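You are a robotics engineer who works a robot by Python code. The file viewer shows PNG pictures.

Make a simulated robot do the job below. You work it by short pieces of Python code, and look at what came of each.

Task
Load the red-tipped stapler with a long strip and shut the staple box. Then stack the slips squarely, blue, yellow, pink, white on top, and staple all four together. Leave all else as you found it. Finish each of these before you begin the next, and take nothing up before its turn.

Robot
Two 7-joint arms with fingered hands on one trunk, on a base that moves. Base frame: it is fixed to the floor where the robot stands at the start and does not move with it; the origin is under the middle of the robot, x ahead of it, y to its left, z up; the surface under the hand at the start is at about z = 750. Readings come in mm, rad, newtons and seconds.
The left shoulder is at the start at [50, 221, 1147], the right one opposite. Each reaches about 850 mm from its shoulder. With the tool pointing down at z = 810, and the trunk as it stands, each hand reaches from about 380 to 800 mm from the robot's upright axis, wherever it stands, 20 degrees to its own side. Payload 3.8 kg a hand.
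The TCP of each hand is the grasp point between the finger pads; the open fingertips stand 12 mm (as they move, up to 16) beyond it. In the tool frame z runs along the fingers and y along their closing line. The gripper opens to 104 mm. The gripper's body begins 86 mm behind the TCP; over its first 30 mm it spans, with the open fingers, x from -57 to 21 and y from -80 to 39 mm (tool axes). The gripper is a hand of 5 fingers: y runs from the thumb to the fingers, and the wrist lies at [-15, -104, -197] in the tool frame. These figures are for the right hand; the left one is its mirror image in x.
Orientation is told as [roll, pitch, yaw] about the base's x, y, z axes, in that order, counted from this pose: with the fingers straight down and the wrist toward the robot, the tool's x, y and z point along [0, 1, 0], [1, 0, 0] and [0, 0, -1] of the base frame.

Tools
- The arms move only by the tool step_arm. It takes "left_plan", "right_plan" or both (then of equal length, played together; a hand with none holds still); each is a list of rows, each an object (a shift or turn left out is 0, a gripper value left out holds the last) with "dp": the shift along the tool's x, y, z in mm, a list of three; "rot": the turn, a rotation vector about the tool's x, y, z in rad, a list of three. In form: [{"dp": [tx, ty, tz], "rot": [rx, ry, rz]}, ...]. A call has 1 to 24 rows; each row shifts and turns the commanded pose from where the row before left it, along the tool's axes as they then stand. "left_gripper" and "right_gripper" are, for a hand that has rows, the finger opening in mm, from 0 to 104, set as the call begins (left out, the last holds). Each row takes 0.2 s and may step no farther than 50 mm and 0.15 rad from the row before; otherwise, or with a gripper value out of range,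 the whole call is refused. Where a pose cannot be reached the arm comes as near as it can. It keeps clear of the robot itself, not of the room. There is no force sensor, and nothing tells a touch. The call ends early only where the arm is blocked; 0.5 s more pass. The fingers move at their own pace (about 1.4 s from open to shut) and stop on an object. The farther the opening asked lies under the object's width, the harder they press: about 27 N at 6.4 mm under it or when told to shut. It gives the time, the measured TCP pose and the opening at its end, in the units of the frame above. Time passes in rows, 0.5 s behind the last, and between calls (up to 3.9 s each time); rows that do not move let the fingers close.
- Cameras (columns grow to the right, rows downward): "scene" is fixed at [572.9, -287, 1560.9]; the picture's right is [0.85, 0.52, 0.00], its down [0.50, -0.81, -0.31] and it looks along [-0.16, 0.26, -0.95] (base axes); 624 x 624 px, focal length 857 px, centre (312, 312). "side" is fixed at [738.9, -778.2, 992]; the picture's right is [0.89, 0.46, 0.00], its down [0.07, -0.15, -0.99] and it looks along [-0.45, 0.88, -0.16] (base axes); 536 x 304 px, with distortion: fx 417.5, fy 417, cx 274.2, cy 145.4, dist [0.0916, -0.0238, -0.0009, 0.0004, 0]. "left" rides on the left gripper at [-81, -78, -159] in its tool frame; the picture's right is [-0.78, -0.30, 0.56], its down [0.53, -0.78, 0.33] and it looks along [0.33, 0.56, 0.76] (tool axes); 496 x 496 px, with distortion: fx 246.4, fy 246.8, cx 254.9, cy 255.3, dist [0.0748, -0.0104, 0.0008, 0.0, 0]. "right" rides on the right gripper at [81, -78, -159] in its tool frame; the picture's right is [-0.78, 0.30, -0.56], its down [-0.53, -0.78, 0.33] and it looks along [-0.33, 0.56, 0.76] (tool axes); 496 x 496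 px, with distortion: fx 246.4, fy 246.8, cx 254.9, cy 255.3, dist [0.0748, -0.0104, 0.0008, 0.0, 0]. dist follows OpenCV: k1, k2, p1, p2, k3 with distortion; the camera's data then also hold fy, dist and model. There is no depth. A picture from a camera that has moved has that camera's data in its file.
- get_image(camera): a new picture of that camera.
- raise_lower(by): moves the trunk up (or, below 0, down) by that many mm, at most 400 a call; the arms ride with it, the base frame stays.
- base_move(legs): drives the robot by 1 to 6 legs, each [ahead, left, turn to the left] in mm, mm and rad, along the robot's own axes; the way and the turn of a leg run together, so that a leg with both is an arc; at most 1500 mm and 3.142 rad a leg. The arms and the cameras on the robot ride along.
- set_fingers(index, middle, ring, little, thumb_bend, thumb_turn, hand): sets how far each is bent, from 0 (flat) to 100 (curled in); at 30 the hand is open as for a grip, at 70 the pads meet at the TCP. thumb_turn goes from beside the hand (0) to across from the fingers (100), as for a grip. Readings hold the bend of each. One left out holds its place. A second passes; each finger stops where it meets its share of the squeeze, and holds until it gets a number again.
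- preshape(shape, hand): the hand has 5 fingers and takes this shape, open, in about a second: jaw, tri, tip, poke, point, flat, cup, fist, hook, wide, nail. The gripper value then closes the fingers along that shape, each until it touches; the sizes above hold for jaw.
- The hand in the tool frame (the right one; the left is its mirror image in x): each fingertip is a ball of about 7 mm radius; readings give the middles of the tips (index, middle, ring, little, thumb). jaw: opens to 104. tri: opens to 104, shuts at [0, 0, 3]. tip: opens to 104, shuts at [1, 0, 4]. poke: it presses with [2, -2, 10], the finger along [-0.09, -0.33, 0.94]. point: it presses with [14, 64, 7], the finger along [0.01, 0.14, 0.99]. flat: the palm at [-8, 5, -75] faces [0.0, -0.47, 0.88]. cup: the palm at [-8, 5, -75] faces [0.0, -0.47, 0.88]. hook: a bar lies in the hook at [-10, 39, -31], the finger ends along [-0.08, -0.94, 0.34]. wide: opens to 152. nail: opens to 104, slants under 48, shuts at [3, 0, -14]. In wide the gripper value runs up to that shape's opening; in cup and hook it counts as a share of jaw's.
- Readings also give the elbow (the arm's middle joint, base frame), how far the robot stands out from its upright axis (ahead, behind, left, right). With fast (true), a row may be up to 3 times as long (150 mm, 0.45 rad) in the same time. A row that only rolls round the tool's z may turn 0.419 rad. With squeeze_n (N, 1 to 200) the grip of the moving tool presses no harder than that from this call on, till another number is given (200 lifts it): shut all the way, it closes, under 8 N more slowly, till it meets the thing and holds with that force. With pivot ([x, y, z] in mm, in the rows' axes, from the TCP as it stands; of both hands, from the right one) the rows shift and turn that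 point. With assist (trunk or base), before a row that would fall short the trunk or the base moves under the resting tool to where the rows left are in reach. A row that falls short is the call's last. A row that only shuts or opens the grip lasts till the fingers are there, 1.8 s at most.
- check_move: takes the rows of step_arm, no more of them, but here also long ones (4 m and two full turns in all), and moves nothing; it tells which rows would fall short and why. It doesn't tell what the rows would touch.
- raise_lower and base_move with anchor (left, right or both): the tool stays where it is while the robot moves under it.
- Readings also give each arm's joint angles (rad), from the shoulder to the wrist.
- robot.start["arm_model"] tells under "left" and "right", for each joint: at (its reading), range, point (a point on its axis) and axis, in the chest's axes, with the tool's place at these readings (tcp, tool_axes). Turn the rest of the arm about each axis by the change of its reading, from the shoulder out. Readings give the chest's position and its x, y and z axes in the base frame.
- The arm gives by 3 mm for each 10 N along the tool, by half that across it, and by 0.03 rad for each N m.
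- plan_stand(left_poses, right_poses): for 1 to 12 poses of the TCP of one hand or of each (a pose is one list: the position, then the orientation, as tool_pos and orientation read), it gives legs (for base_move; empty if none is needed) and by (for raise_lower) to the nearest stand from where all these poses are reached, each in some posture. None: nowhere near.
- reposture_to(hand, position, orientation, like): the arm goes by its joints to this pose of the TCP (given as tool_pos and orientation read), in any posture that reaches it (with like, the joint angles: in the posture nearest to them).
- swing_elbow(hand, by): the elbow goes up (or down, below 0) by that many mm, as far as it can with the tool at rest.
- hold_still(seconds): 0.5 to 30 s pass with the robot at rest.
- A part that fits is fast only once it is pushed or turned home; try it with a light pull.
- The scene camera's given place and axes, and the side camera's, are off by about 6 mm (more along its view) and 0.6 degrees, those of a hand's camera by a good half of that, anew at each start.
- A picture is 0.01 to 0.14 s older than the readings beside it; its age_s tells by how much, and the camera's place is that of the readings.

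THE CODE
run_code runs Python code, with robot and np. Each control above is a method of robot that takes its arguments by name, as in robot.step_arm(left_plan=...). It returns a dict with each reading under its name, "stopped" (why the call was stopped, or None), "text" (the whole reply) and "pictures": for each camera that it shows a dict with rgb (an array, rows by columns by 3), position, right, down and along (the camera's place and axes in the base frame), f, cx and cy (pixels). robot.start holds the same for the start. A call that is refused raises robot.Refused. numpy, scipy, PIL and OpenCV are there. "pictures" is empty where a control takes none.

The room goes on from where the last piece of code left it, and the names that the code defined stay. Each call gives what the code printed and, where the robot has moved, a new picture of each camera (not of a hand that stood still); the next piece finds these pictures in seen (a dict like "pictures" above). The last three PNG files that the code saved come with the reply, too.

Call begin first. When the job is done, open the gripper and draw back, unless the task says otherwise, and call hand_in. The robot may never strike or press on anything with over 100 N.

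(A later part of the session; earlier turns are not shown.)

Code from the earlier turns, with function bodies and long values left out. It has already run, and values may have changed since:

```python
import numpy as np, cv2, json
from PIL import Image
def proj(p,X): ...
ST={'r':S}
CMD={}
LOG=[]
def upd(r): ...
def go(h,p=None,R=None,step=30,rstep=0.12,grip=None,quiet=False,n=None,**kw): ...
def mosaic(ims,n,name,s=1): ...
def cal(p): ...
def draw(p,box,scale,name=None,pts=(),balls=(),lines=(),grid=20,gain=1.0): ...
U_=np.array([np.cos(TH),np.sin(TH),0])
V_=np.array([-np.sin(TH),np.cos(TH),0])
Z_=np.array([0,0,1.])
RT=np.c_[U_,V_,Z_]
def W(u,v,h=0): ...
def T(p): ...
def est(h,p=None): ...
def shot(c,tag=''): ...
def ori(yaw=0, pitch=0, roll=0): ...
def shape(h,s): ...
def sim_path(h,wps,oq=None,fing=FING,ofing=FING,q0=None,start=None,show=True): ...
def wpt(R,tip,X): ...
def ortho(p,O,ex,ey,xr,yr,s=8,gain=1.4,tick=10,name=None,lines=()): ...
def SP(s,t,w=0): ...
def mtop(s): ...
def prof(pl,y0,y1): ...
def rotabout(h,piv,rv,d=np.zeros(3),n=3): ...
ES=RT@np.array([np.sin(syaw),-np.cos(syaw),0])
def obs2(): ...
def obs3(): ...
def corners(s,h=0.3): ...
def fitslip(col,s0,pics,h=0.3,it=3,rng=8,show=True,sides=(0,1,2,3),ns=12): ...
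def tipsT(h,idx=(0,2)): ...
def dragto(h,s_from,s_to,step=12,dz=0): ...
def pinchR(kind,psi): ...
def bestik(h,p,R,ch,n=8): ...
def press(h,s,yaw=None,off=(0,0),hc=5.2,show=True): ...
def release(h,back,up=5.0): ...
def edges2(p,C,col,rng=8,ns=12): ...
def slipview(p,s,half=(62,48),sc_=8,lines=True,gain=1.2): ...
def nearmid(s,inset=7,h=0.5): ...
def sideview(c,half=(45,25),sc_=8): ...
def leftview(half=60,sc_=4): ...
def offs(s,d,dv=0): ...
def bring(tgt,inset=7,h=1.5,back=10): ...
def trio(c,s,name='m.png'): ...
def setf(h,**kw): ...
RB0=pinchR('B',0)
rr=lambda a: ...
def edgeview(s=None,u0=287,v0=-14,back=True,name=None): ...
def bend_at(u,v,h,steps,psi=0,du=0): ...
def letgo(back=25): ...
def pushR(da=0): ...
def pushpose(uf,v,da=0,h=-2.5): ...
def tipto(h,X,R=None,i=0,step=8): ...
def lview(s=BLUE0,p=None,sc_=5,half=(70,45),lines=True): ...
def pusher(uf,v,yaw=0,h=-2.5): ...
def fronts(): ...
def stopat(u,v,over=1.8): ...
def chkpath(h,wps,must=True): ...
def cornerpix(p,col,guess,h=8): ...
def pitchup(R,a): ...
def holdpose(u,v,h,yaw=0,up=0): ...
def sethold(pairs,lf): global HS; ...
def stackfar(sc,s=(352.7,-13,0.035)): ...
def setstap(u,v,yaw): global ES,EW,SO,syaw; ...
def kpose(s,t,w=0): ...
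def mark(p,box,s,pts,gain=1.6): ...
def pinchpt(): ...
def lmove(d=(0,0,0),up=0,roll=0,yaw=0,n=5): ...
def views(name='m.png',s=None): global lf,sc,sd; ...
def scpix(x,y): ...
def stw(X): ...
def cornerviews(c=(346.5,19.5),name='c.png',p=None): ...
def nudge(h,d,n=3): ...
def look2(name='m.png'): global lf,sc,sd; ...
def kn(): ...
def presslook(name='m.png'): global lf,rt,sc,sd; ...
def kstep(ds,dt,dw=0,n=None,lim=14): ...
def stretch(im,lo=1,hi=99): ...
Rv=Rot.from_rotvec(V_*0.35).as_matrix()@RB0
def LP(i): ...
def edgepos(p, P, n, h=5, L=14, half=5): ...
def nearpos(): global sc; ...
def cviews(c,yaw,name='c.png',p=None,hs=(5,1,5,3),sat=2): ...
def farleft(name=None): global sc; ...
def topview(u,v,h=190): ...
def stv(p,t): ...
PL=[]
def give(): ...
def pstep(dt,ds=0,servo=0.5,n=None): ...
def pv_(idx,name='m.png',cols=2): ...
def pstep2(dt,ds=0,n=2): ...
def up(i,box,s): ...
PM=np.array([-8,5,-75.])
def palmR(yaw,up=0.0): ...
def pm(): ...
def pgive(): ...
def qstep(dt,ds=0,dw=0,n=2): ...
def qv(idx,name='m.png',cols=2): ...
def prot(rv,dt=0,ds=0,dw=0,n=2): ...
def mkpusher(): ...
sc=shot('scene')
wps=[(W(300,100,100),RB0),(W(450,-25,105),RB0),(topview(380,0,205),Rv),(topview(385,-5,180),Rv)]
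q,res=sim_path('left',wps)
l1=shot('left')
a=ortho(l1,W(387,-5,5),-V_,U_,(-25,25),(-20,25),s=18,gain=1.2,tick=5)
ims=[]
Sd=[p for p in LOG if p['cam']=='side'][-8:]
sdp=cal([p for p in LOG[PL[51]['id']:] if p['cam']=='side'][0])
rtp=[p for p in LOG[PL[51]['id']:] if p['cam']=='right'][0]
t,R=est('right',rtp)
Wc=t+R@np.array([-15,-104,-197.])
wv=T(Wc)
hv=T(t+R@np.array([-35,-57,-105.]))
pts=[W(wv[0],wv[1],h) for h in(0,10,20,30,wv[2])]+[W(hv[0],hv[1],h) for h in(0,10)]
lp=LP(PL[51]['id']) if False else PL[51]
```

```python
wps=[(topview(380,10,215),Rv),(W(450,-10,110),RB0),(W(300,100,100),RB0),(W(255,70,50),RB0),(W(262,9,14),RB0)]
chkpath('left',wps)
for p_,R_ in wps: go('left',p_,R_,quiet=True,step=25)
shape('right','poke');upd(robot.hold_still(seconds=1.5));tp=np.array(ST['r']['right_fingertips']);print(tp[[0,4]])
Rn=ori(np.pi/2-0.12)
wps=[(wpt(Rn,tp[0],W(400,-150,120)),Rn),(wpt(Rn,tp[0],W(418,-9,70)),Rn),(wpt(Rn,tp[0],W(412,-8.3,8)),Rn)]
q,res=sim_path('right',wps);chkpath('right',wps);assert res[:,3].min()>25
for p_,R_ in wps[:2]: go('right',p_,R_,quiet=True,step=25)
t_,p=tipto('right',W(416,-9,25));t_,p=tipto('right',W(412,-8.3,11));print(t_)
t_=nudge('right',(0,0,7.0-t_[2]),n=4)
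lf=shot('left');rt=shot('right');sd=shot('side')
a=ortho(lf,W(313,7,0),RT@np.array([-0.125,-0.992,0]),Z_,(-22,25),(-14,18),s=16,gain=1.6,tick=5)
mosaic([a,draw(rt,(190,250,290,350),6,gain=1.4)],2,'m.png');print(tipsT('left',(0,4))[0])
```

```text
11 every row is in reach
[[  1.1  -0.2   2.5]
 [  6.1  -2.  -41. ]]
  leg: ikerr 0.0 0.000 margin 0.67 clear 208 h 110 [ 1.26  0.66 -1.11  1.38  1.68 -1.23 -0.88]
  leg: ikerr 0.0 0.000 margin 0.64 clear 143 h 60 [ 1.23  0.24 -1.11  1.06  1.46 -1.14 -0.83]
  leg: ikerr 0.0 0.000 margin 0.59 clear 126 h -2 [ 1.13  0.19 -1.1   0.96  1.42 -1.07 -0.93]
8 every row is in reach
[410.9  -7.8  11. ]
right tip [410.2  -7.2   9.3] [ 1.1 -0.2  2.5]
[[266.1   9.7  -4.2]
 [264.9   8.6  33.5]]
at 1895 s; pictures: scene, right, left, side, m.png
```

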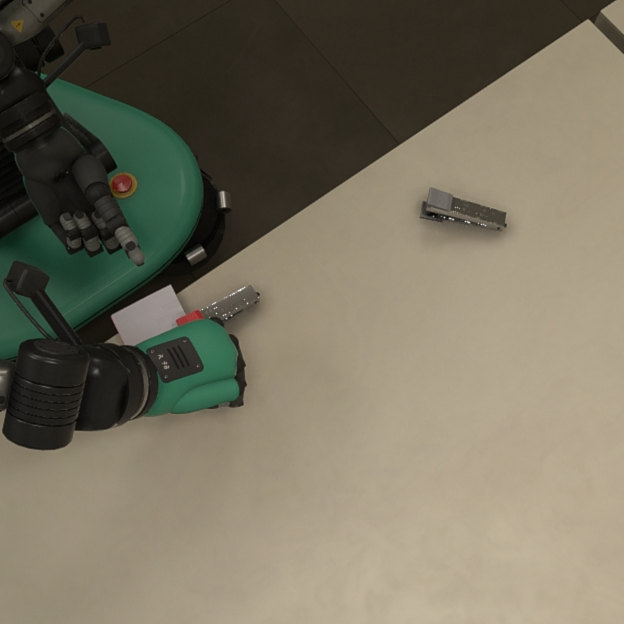

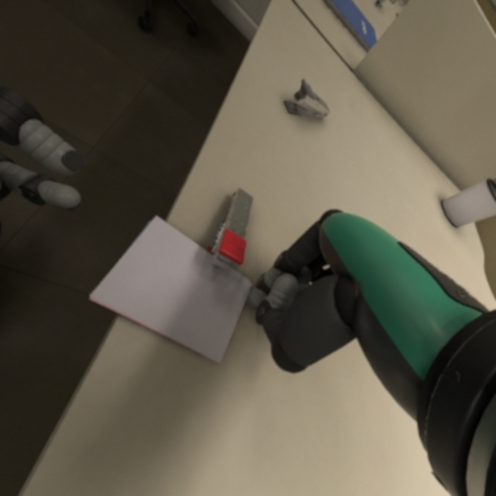

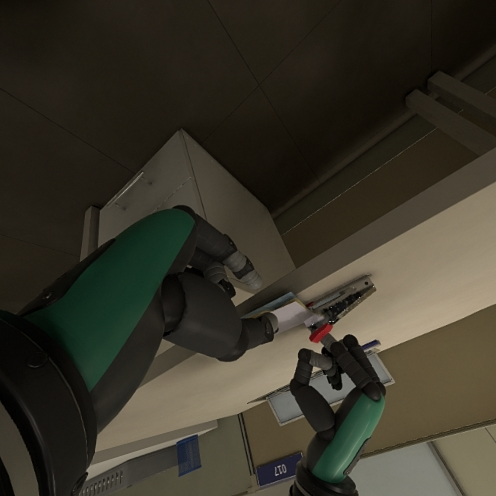

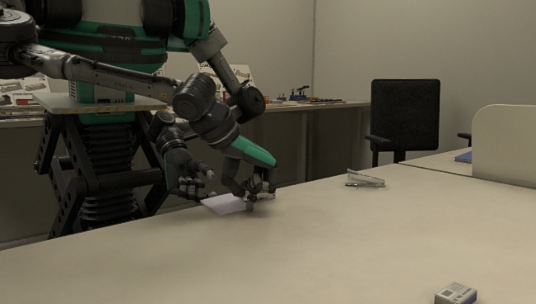

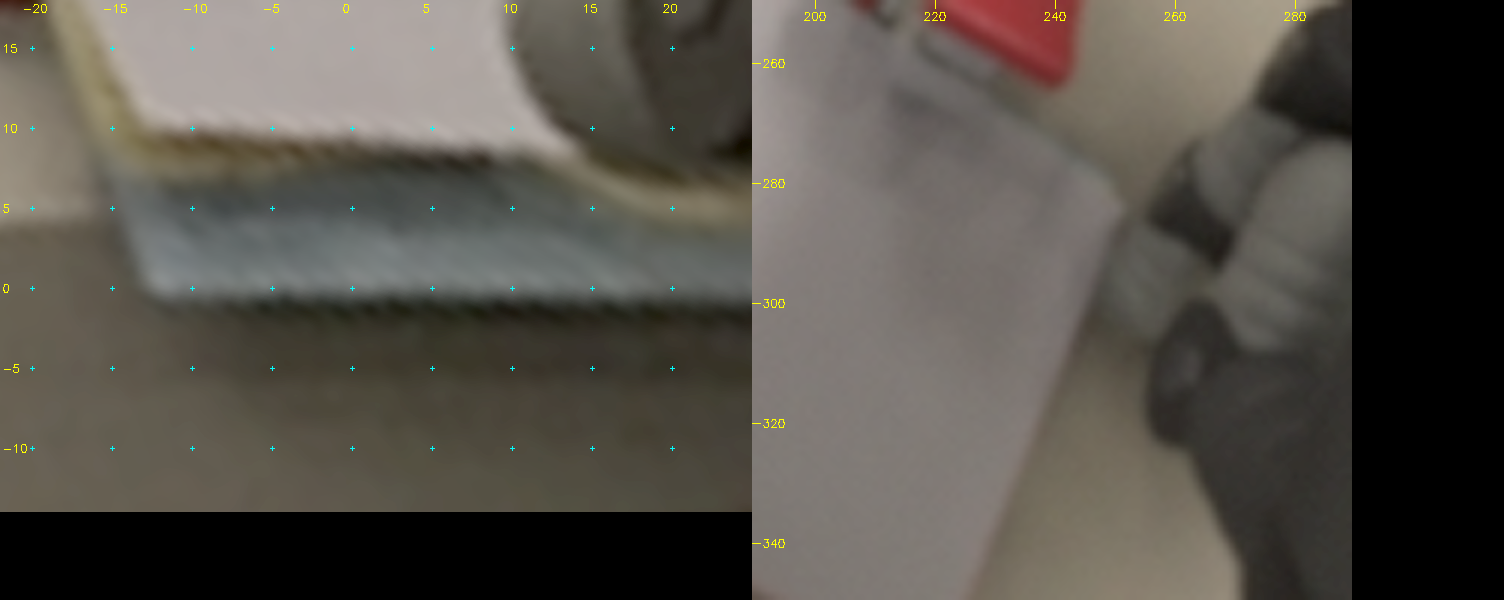

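```python
t_=nudge('right',(0,0,-1.2),n=2)
ax2=np.array([0.992,-0.125])
def wnear():
    global sc
    sc=shot('scene');return np.array([edgepos(sc,(314,14),-ax2,h=9,L=10,half=4),edgepos(sc,(307.5,-36),-ax2,h=6,L=10,half=4)])
e0=wnear();print(e0)
t_,p=tipto('left',W(292,7.5,-0.5));print(t_,wnear()-e0)
t_=nudge('left',(9,-1,-0.5-t_[2]),n=5);print(wnear()-e0)
ims=[]
def nv():
    l=shot('left');return ortho(l,W(313,7,0),RT@np.array([-0.125,-0.992,0]),Z_,(-20,20),(-10,16),s=11.5,gain=1.6,tick=5)
ims.append(nv())
for k in range(3):
    t_=nudge('left',(1.7,-0.2,float(np.clip(-0.5-t_[2],-0.6,0.6))),n=3);print(wnear()-e0);ims.append(nv())
rt=shot('right');sd=shot('side')
mosaic(ims,4,'m.png');mosaic([draw(rt,(80,190,290,370),4,gain=1.4),draw(sd,(190,175,280,225),11,gain=1.4)],2,'a.png')
```

```text
right tip [409.4  -7.    8.2] [ 2.6 -1.9  2.2]
[-1.89 -1.06]
[291.9   8.9  -1.7] [-0.01  0.14]
left tip [301.8   8.4  -0.8] [-0.5 18.2  3.9]
[0.09 0.2 ]
left tip [302.5   9.3  -0.8] [-0.5 18.2  3.9]
[0.08 0.24]
left tip [304.6   8.3   0.1] [-0.5 18.2  3.9]
[ 0.12 -0.01]
left tip [305.7   8.8  -1.5] [-0.5 18.2  3.9]
[-0.01 -1.3 ]
at 1904 s; pictures: scene, left, side, m.png, a.png
```

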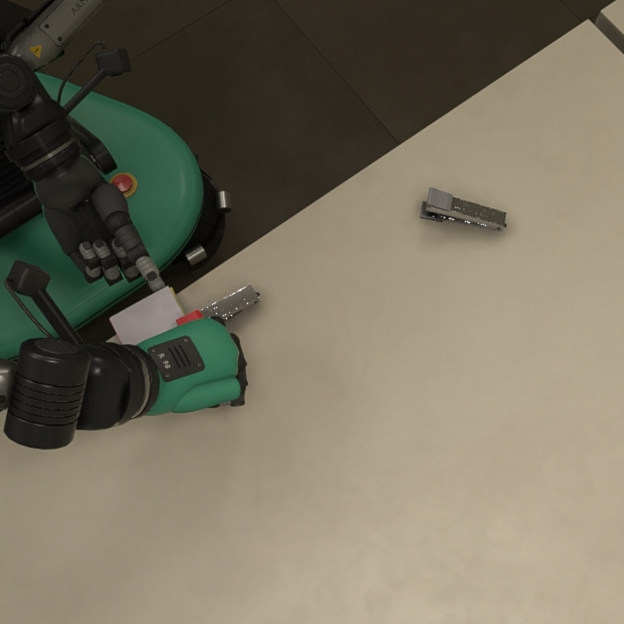

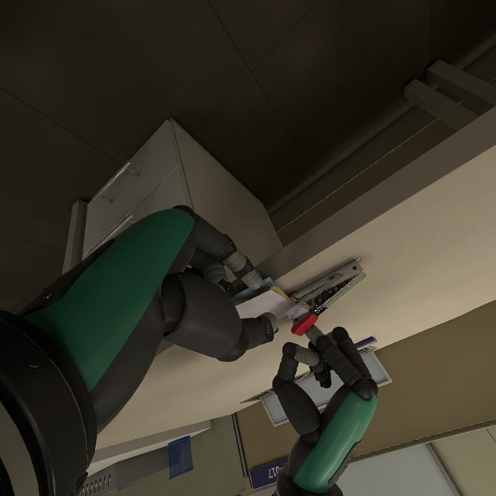

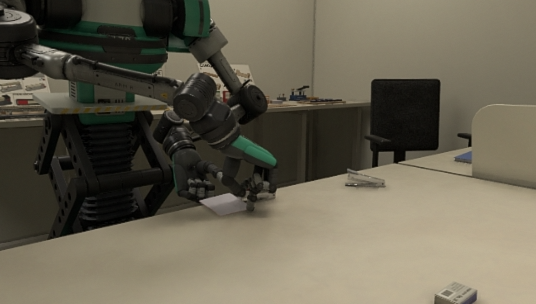

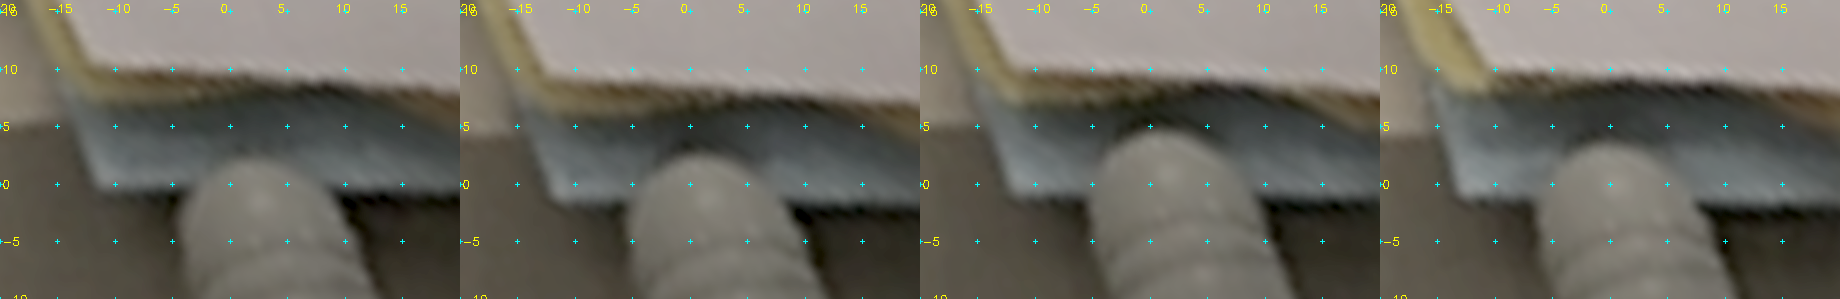

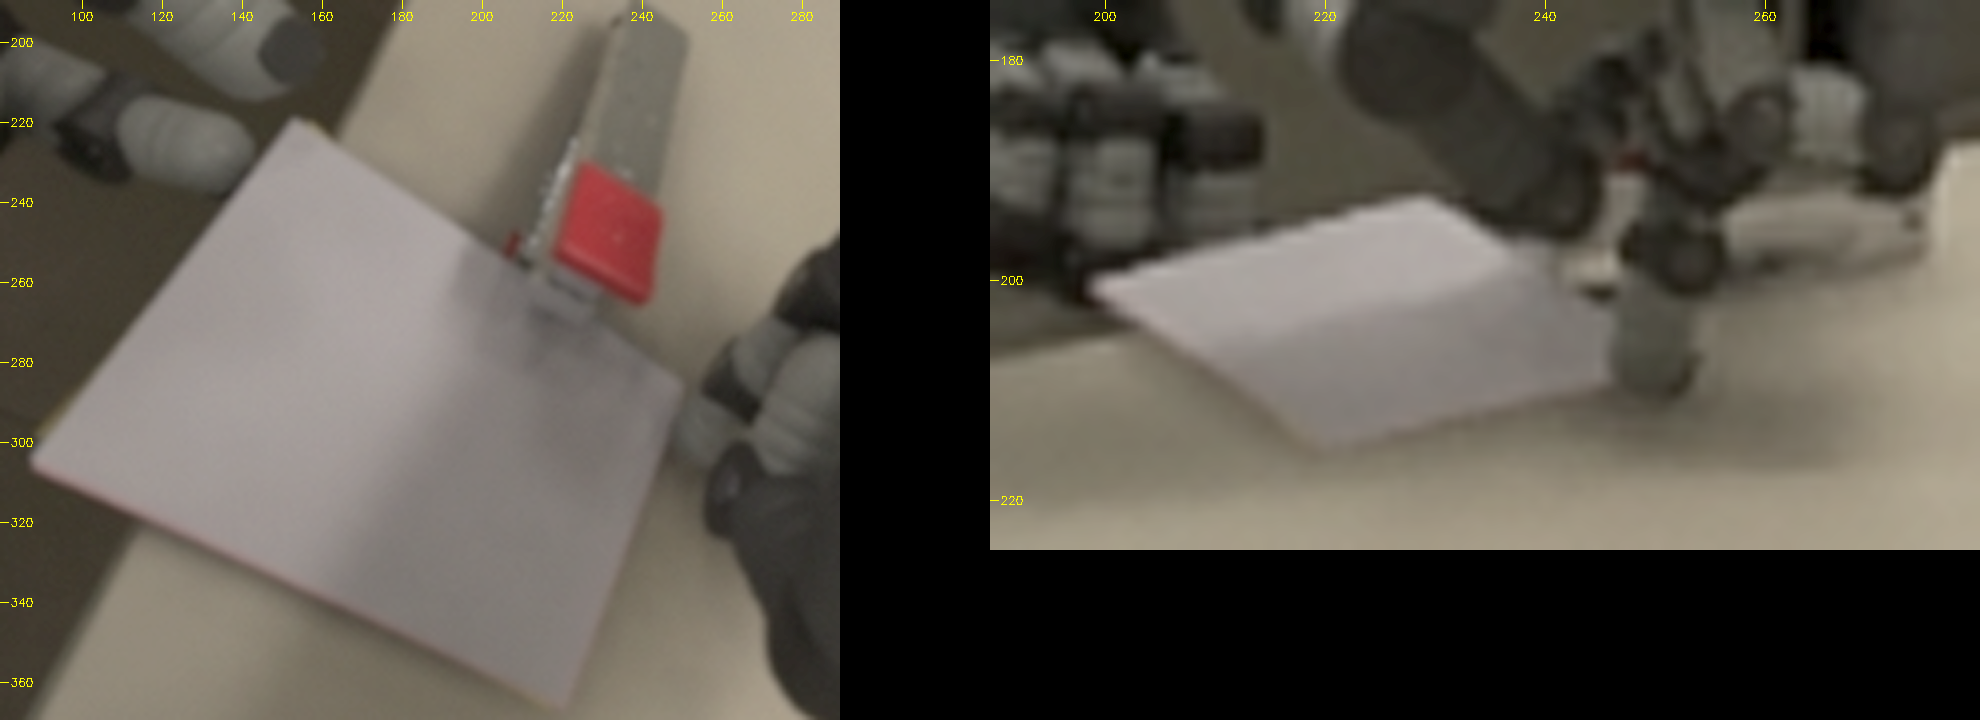

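```python
t_=nudge('left',(1.3,-1.0,0.3),n=3);print(wnear()-e0);im=nv()
nudge('left',(-12,1,0),n=5);go('left',W(255,70,40),quiet=True,step=15)
nudge('right',(4,-0.5,4),n=4);nudge('right',(4,-1,25),n=4)
go('right',CMD['right'][0]+Z_*40,quiet=True,step=20);go('right',W(290,-290,140),quiet=True,step=25)
sc=cviews((356,-20),-0.11,'c.png')
def toplook(c,yaw,uv=((385,-5,185),(305,0,215)),name='a.png'):
    wps=[(W(300,100,100),RB0),(W(450,-25,105),RB0),(topview(380,0,210),Rv)];chkpath('left',wps)
    for p_,R_ in wps: go('left',p_,R_,quiet=True,step=25)
    rows=[];ey=RT@np.array([np.cos(yaw),np.sin(yaw),0]);ex=np.cross(ey,Z_);out=[]
    for (u,v,h),a,hh in zip(uv,(45.7,-45.7),(3,4)):
        go('left',topview(u,v,215),Rv,quiet=True,step=20);go('left',topview(u,v,h),Rv,quiet=True,step=20);l=shot('left');out.append(l)
        im=ortho(l,W(c[0],c[1],hh)+ey*a,ex,ey,(-42,42),(-24,8) if a>0 else(-8,10),s=20,gain=1.1,tick=4)
        hsv=cv2.cvtColor(im,cv2.COLOR_RGB2HSV).astype(float);hsv[...,1]=np.clip(hsv[...,1]*1.5,0,255);rows.append(cv2.cvtColor(hsv.astype(np.uint8),cv2.COLOR_HSV2RGB))
        go('left',topview(u,v,215),Rv,quiet=True,step=20)
    Image.fromarray(np.vstack(rows)).save(name);return out
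def lefthome(p=W(240,135,25)):
    wps=[(topview(305,90,235),Rv),(W(300,100,100),RB0),(W(255,110,50),RB0),(p,RB0)];chkpath('left',wps)
    for p_,R_ in wps: go('left',p_,R_,quiet=True,step=25)
tl=toplook((356,-20),-0.11,uv=((392,-5,185),(305,5,215)))
```

```text
left tip [309.4   8.5  -0.9] [-0.5 18.2  3.9]
[-4.07 -2.73]
left tip [295.4   6.   -1.7] [-0.5 18.2  3.9]
right tip [414.3  -5.1   7.6] [1.8 2.6 4.4]
right tip [416.8  -9.   34.2] [2.  1.2 3.3]
8 every row is in reach
at 1925 s; pictures: scene, right, left, side, c.png, a.png
```

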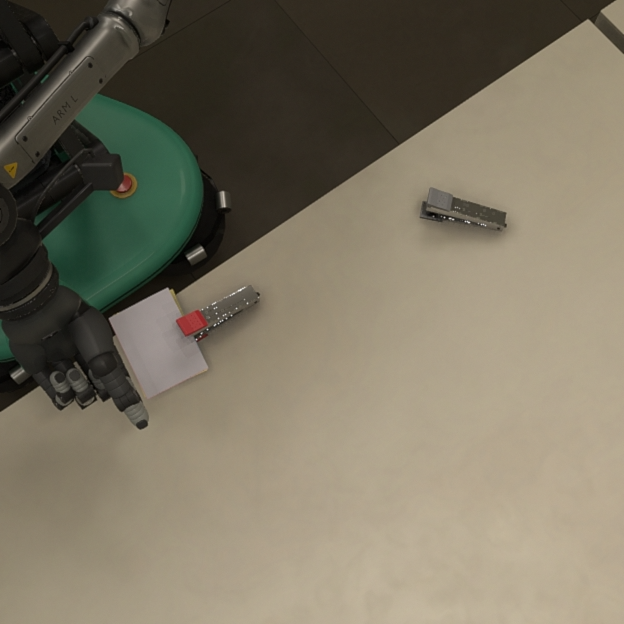

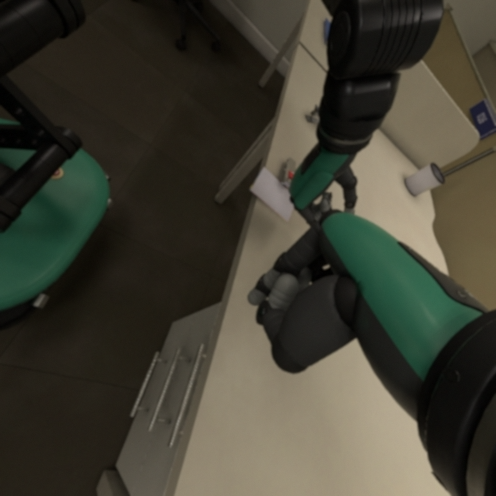

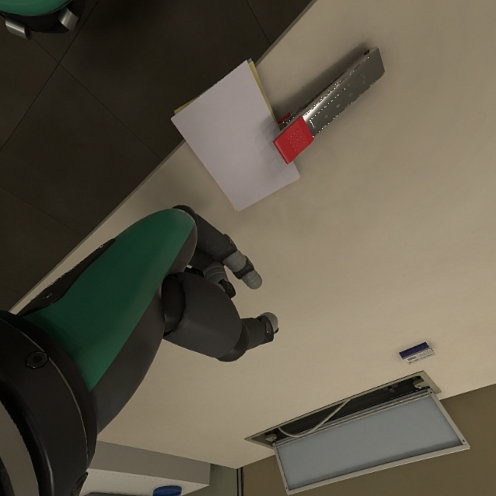

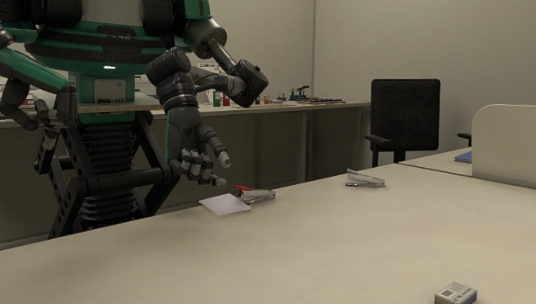

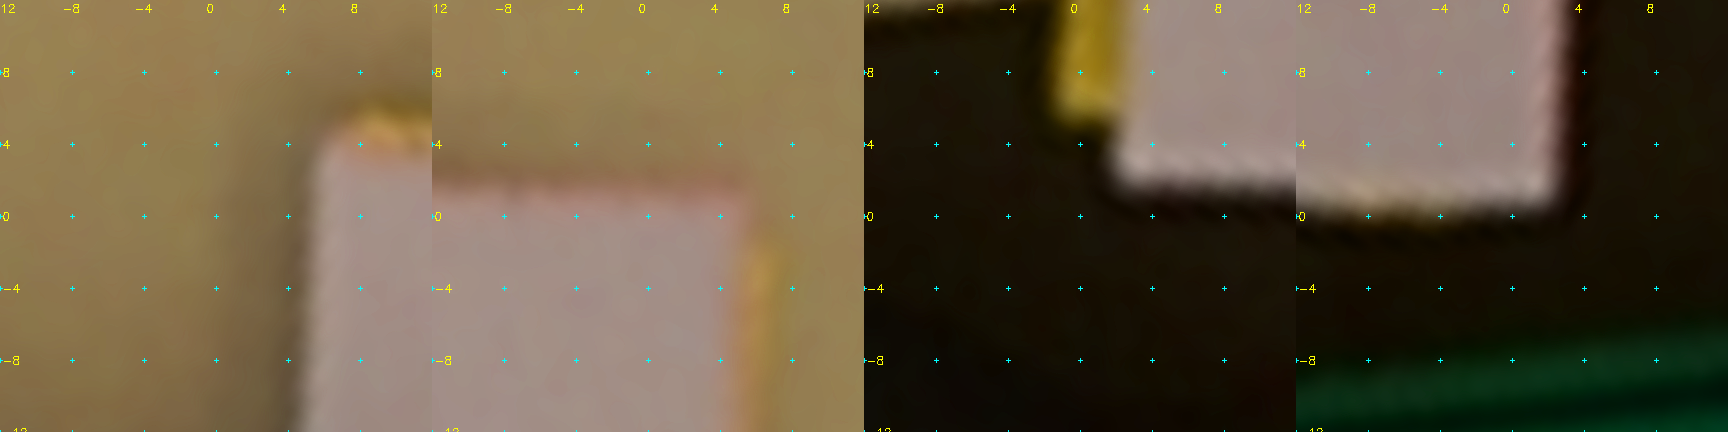

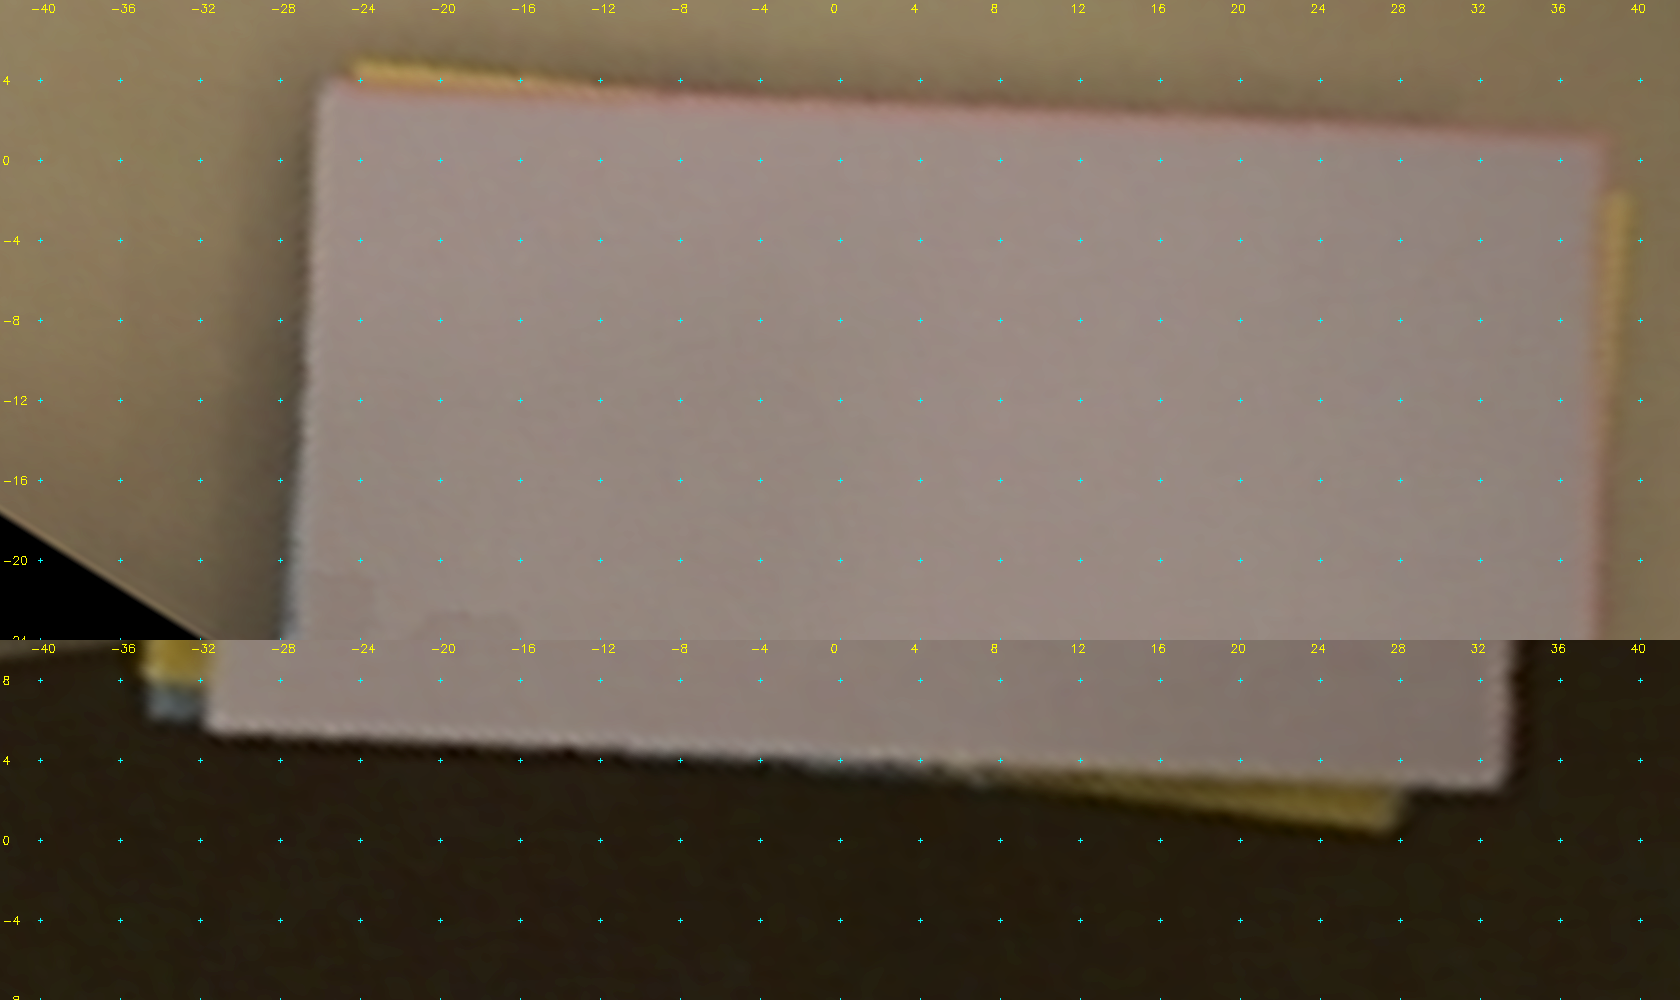

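```python
lefthome()
ims=[draw(LOG[i],b,9,gain=1.5,grid=0) for i,b in((725,(300,280,366,335)),(728,(250,275,316,330)),(731,(245,275,311,330)),(735,(245,275,311,330)),(739,(245,275,311,330)),(745,(245,275,311,330)))]
mosaic(ims,3,'m.png')
ims=[]
for i in(726,729,733,737,741,755):
    ims.append(draw(LOG[i],(170,190,330,340),3.8,gain=1.5,grid=0))
mosaic(ims,3,'a.png')
```

```text
8 every row is in reach
at 1930 s; pictures: scene, left, side, m.png, a.png
```

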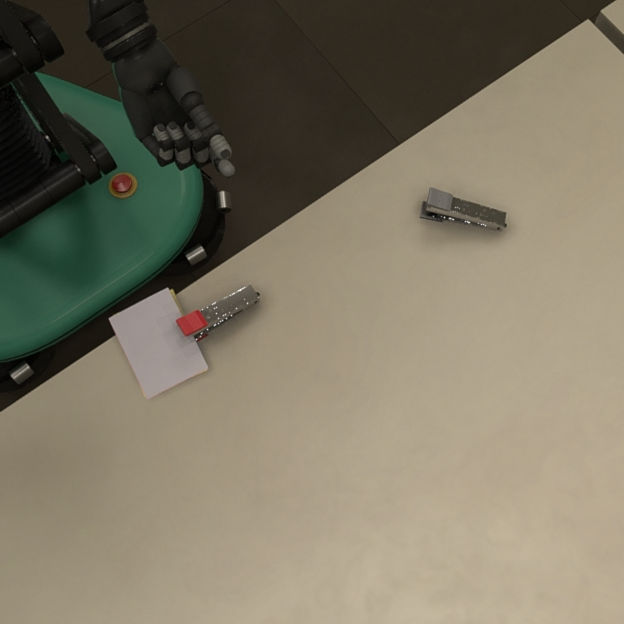

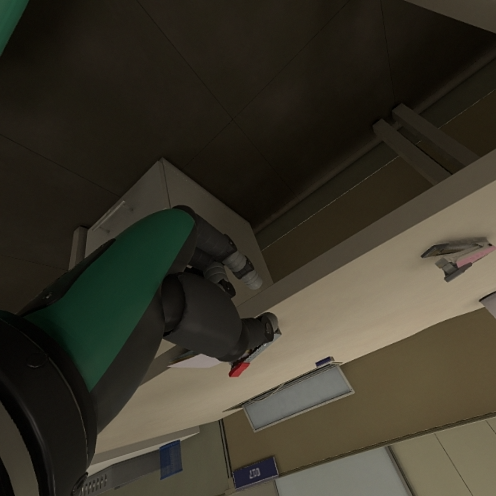

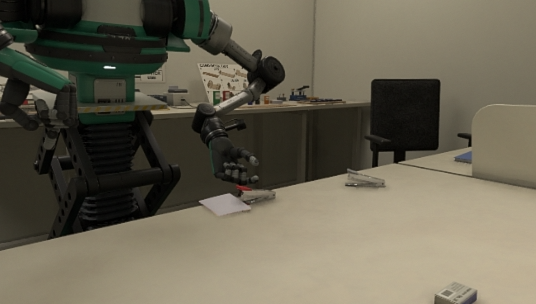

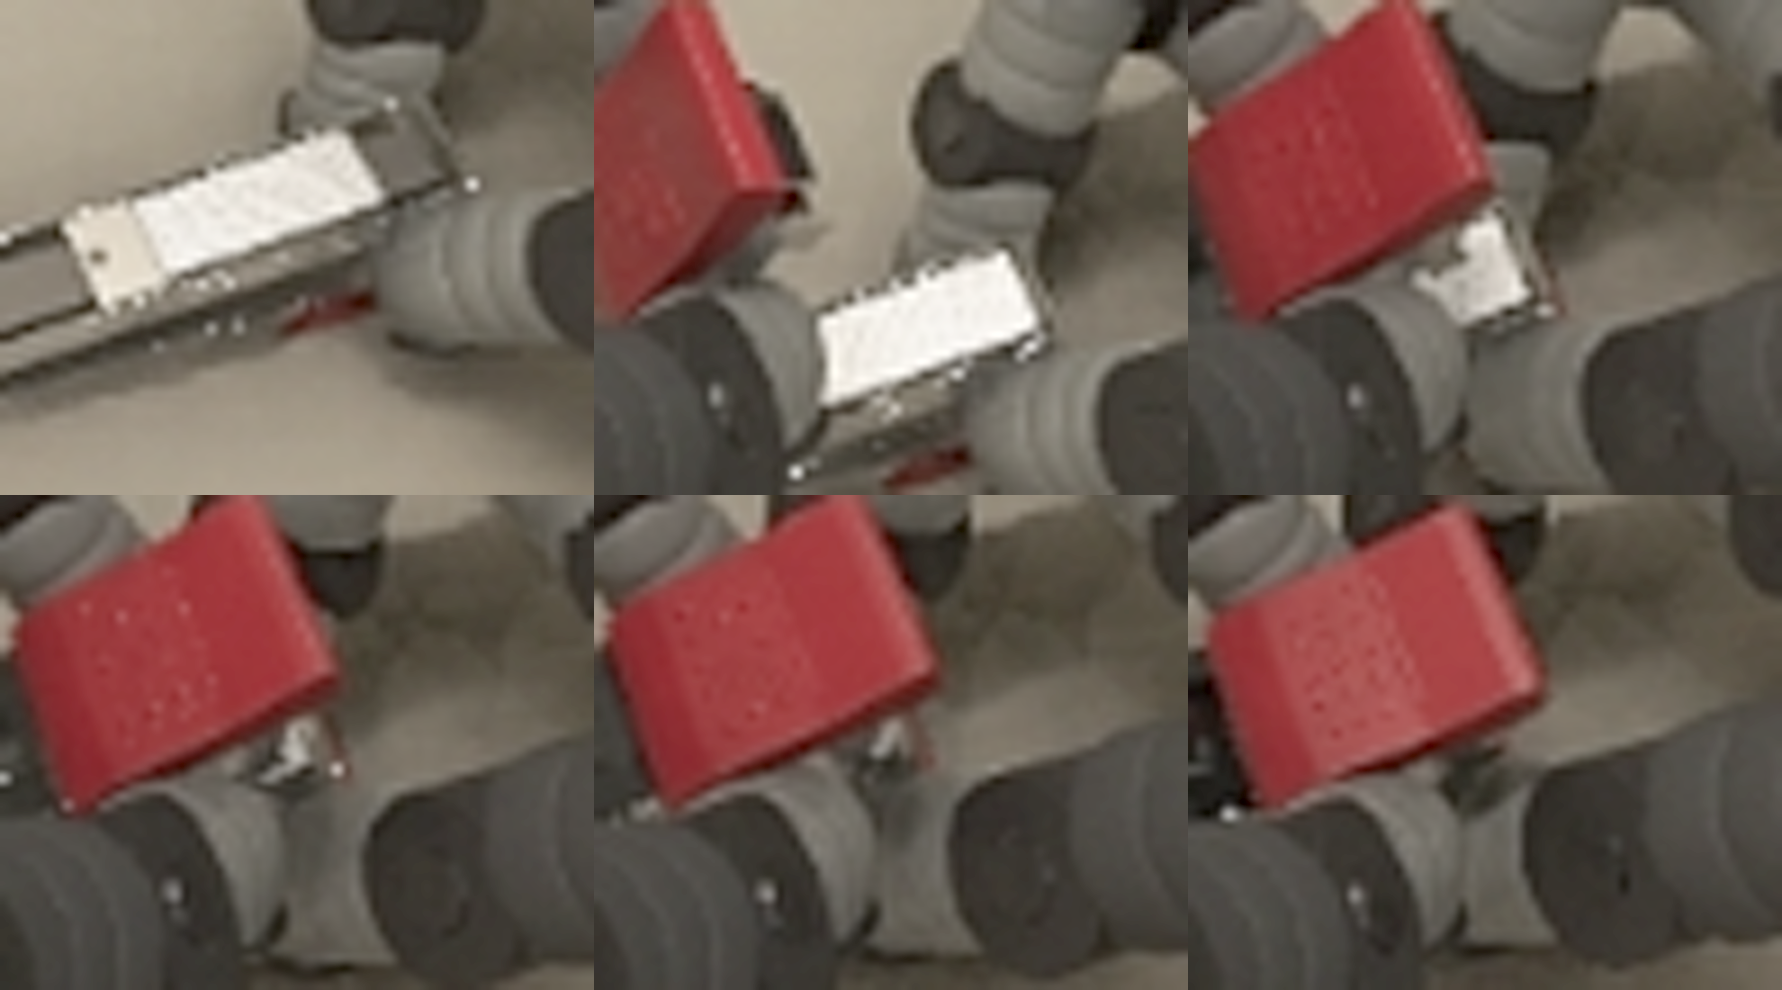

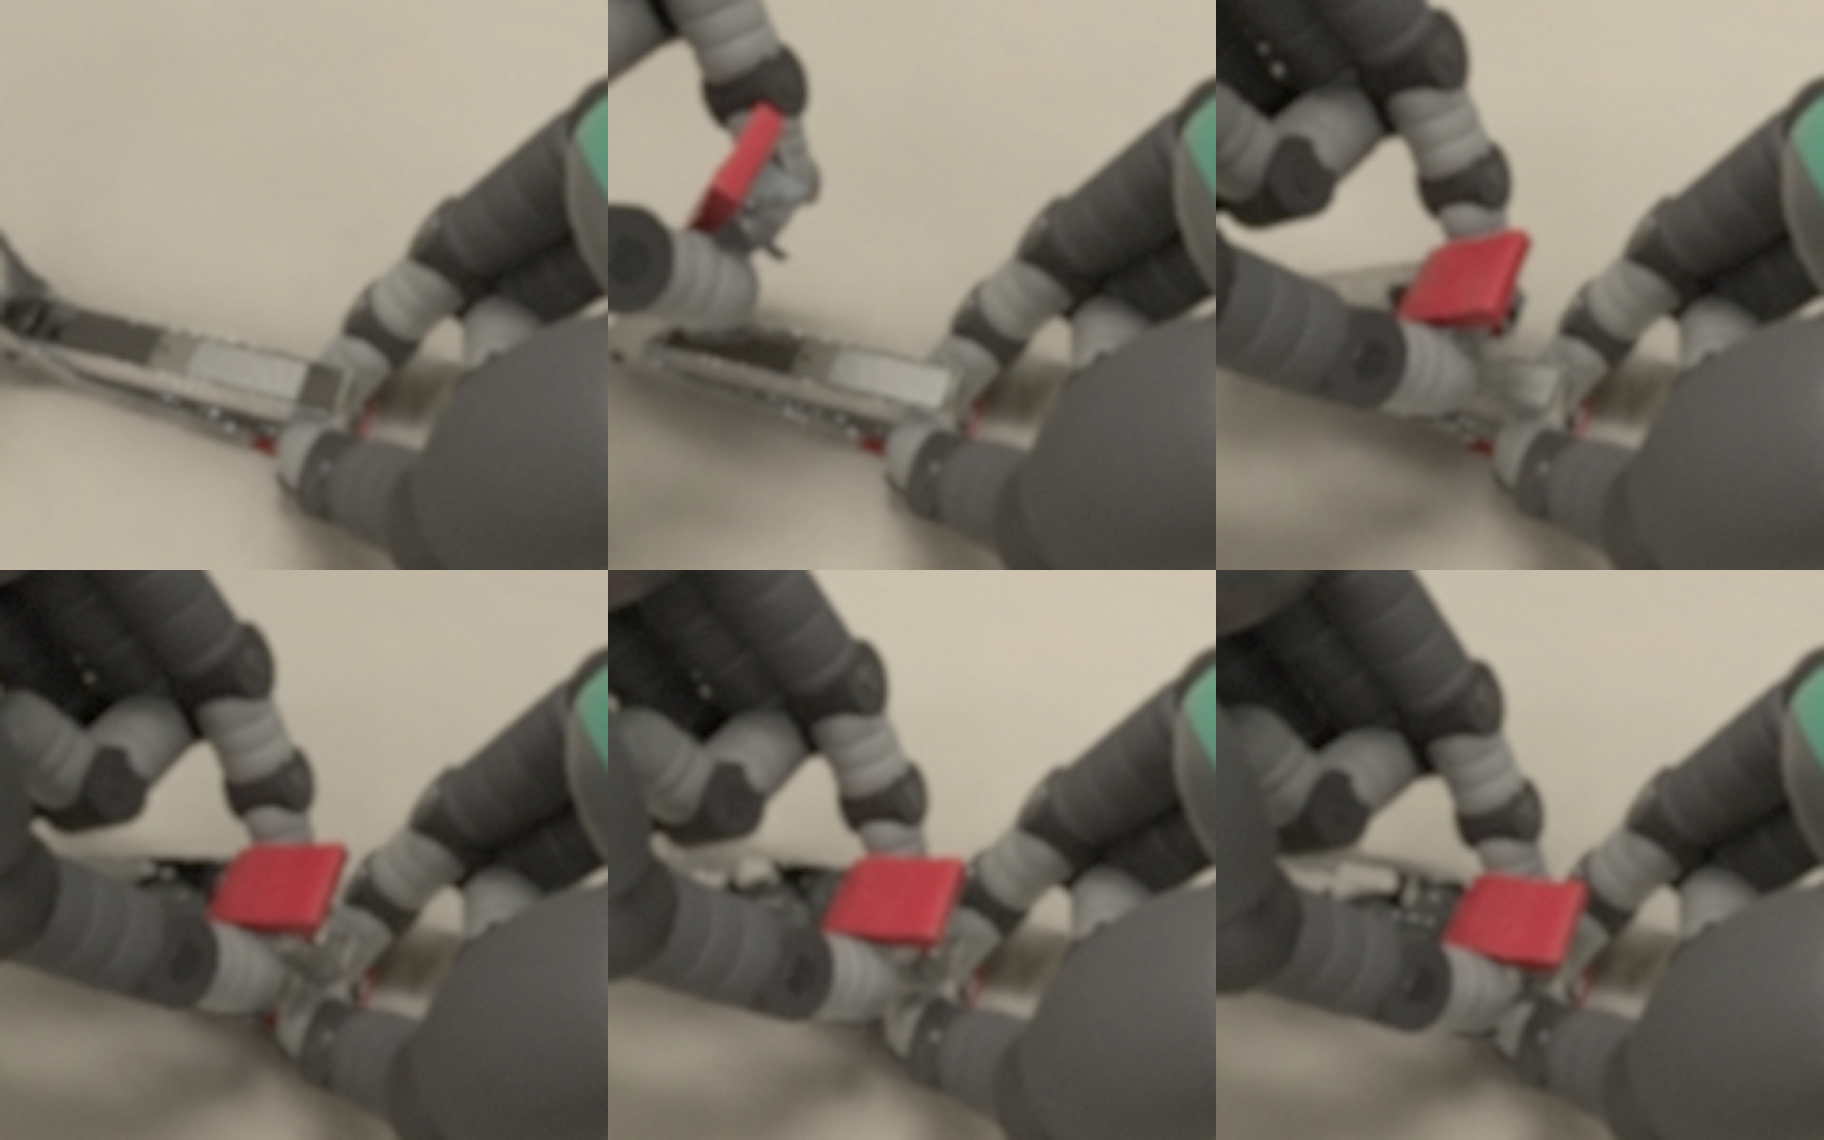

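```python
s=shot('scene');sd=shot('side');l=shot('left')
Image.fromarray(s['rgb']).save('a.png')
draw(l,(0,0,496,496),2,'b.png',grid=0,gain=1.3)
c=proj(s,W(380,20,0));print(c)
draw(s,(c[0]-110,c[1]-110,c[0]+110,c[1]+110),4,'c.png',grid=0)
```

```text
[208.102 335.239]
at 1930 s; pictures: a.png, b.png, c.png
```

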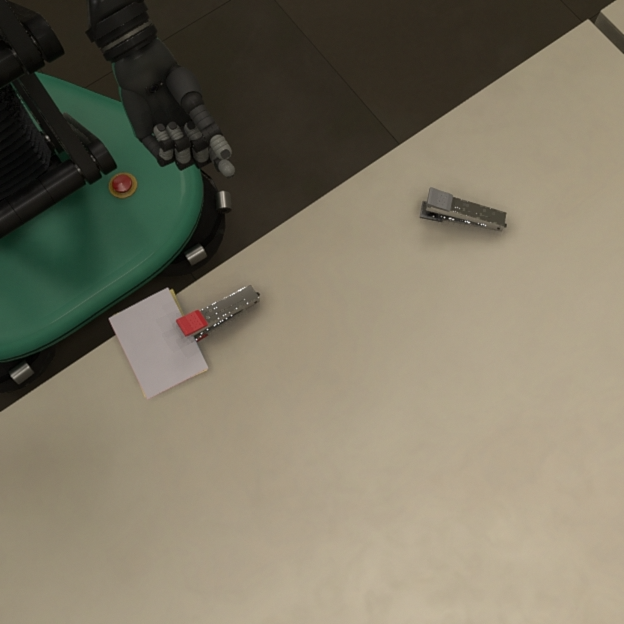

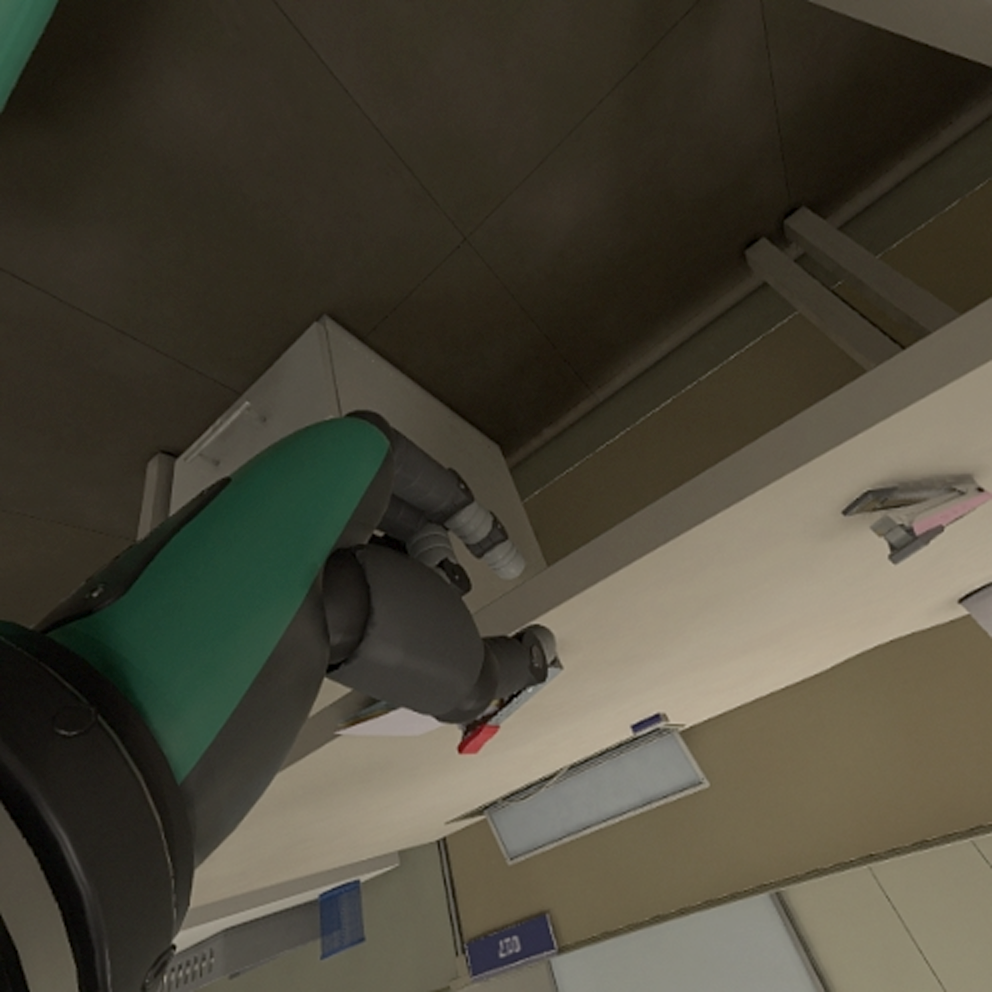

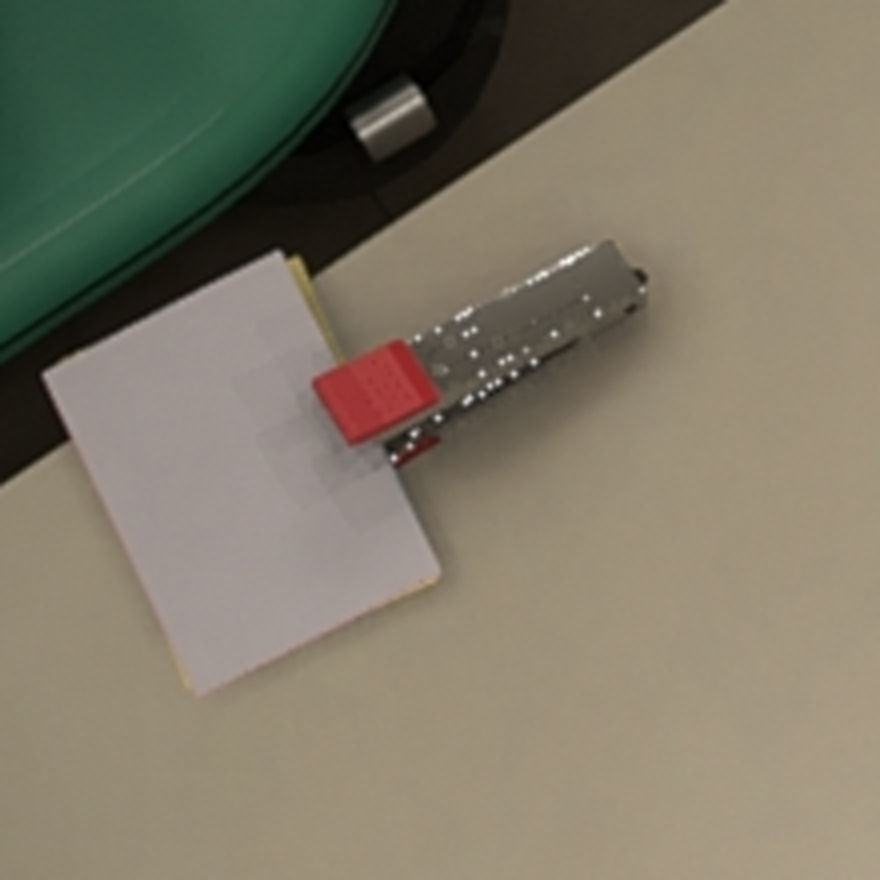

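```python
print(len(PL), type(LOG[0]), LOG[0].keys() if isinstance(LOG[0],dict) else [type(x) for x in LOG[0]])
print([ (i,round(float(p.get('time',0)),1)) for i,p in enumerate(PL)][:5])
n=len(PL)
mosaic([draw(PL[i],(0,0,496,496),1,grid=0,gain=1.4) for i in range(0,n,max(1,n//9))][:9],3,'a.png')
```

```text
58 <class 'dict'> dict_keys(['position', 'right', 'down', 'along', 'f', 'cx', 'cy', 'age_s', 'rgb', 'cam', 'tag', 'id', 'chr'])
[(0, 0.0), (1, 0.0), (2, 0.0), (3, 0.0), (4, 0.0)]
at 1930 s; pictures: a.png
```

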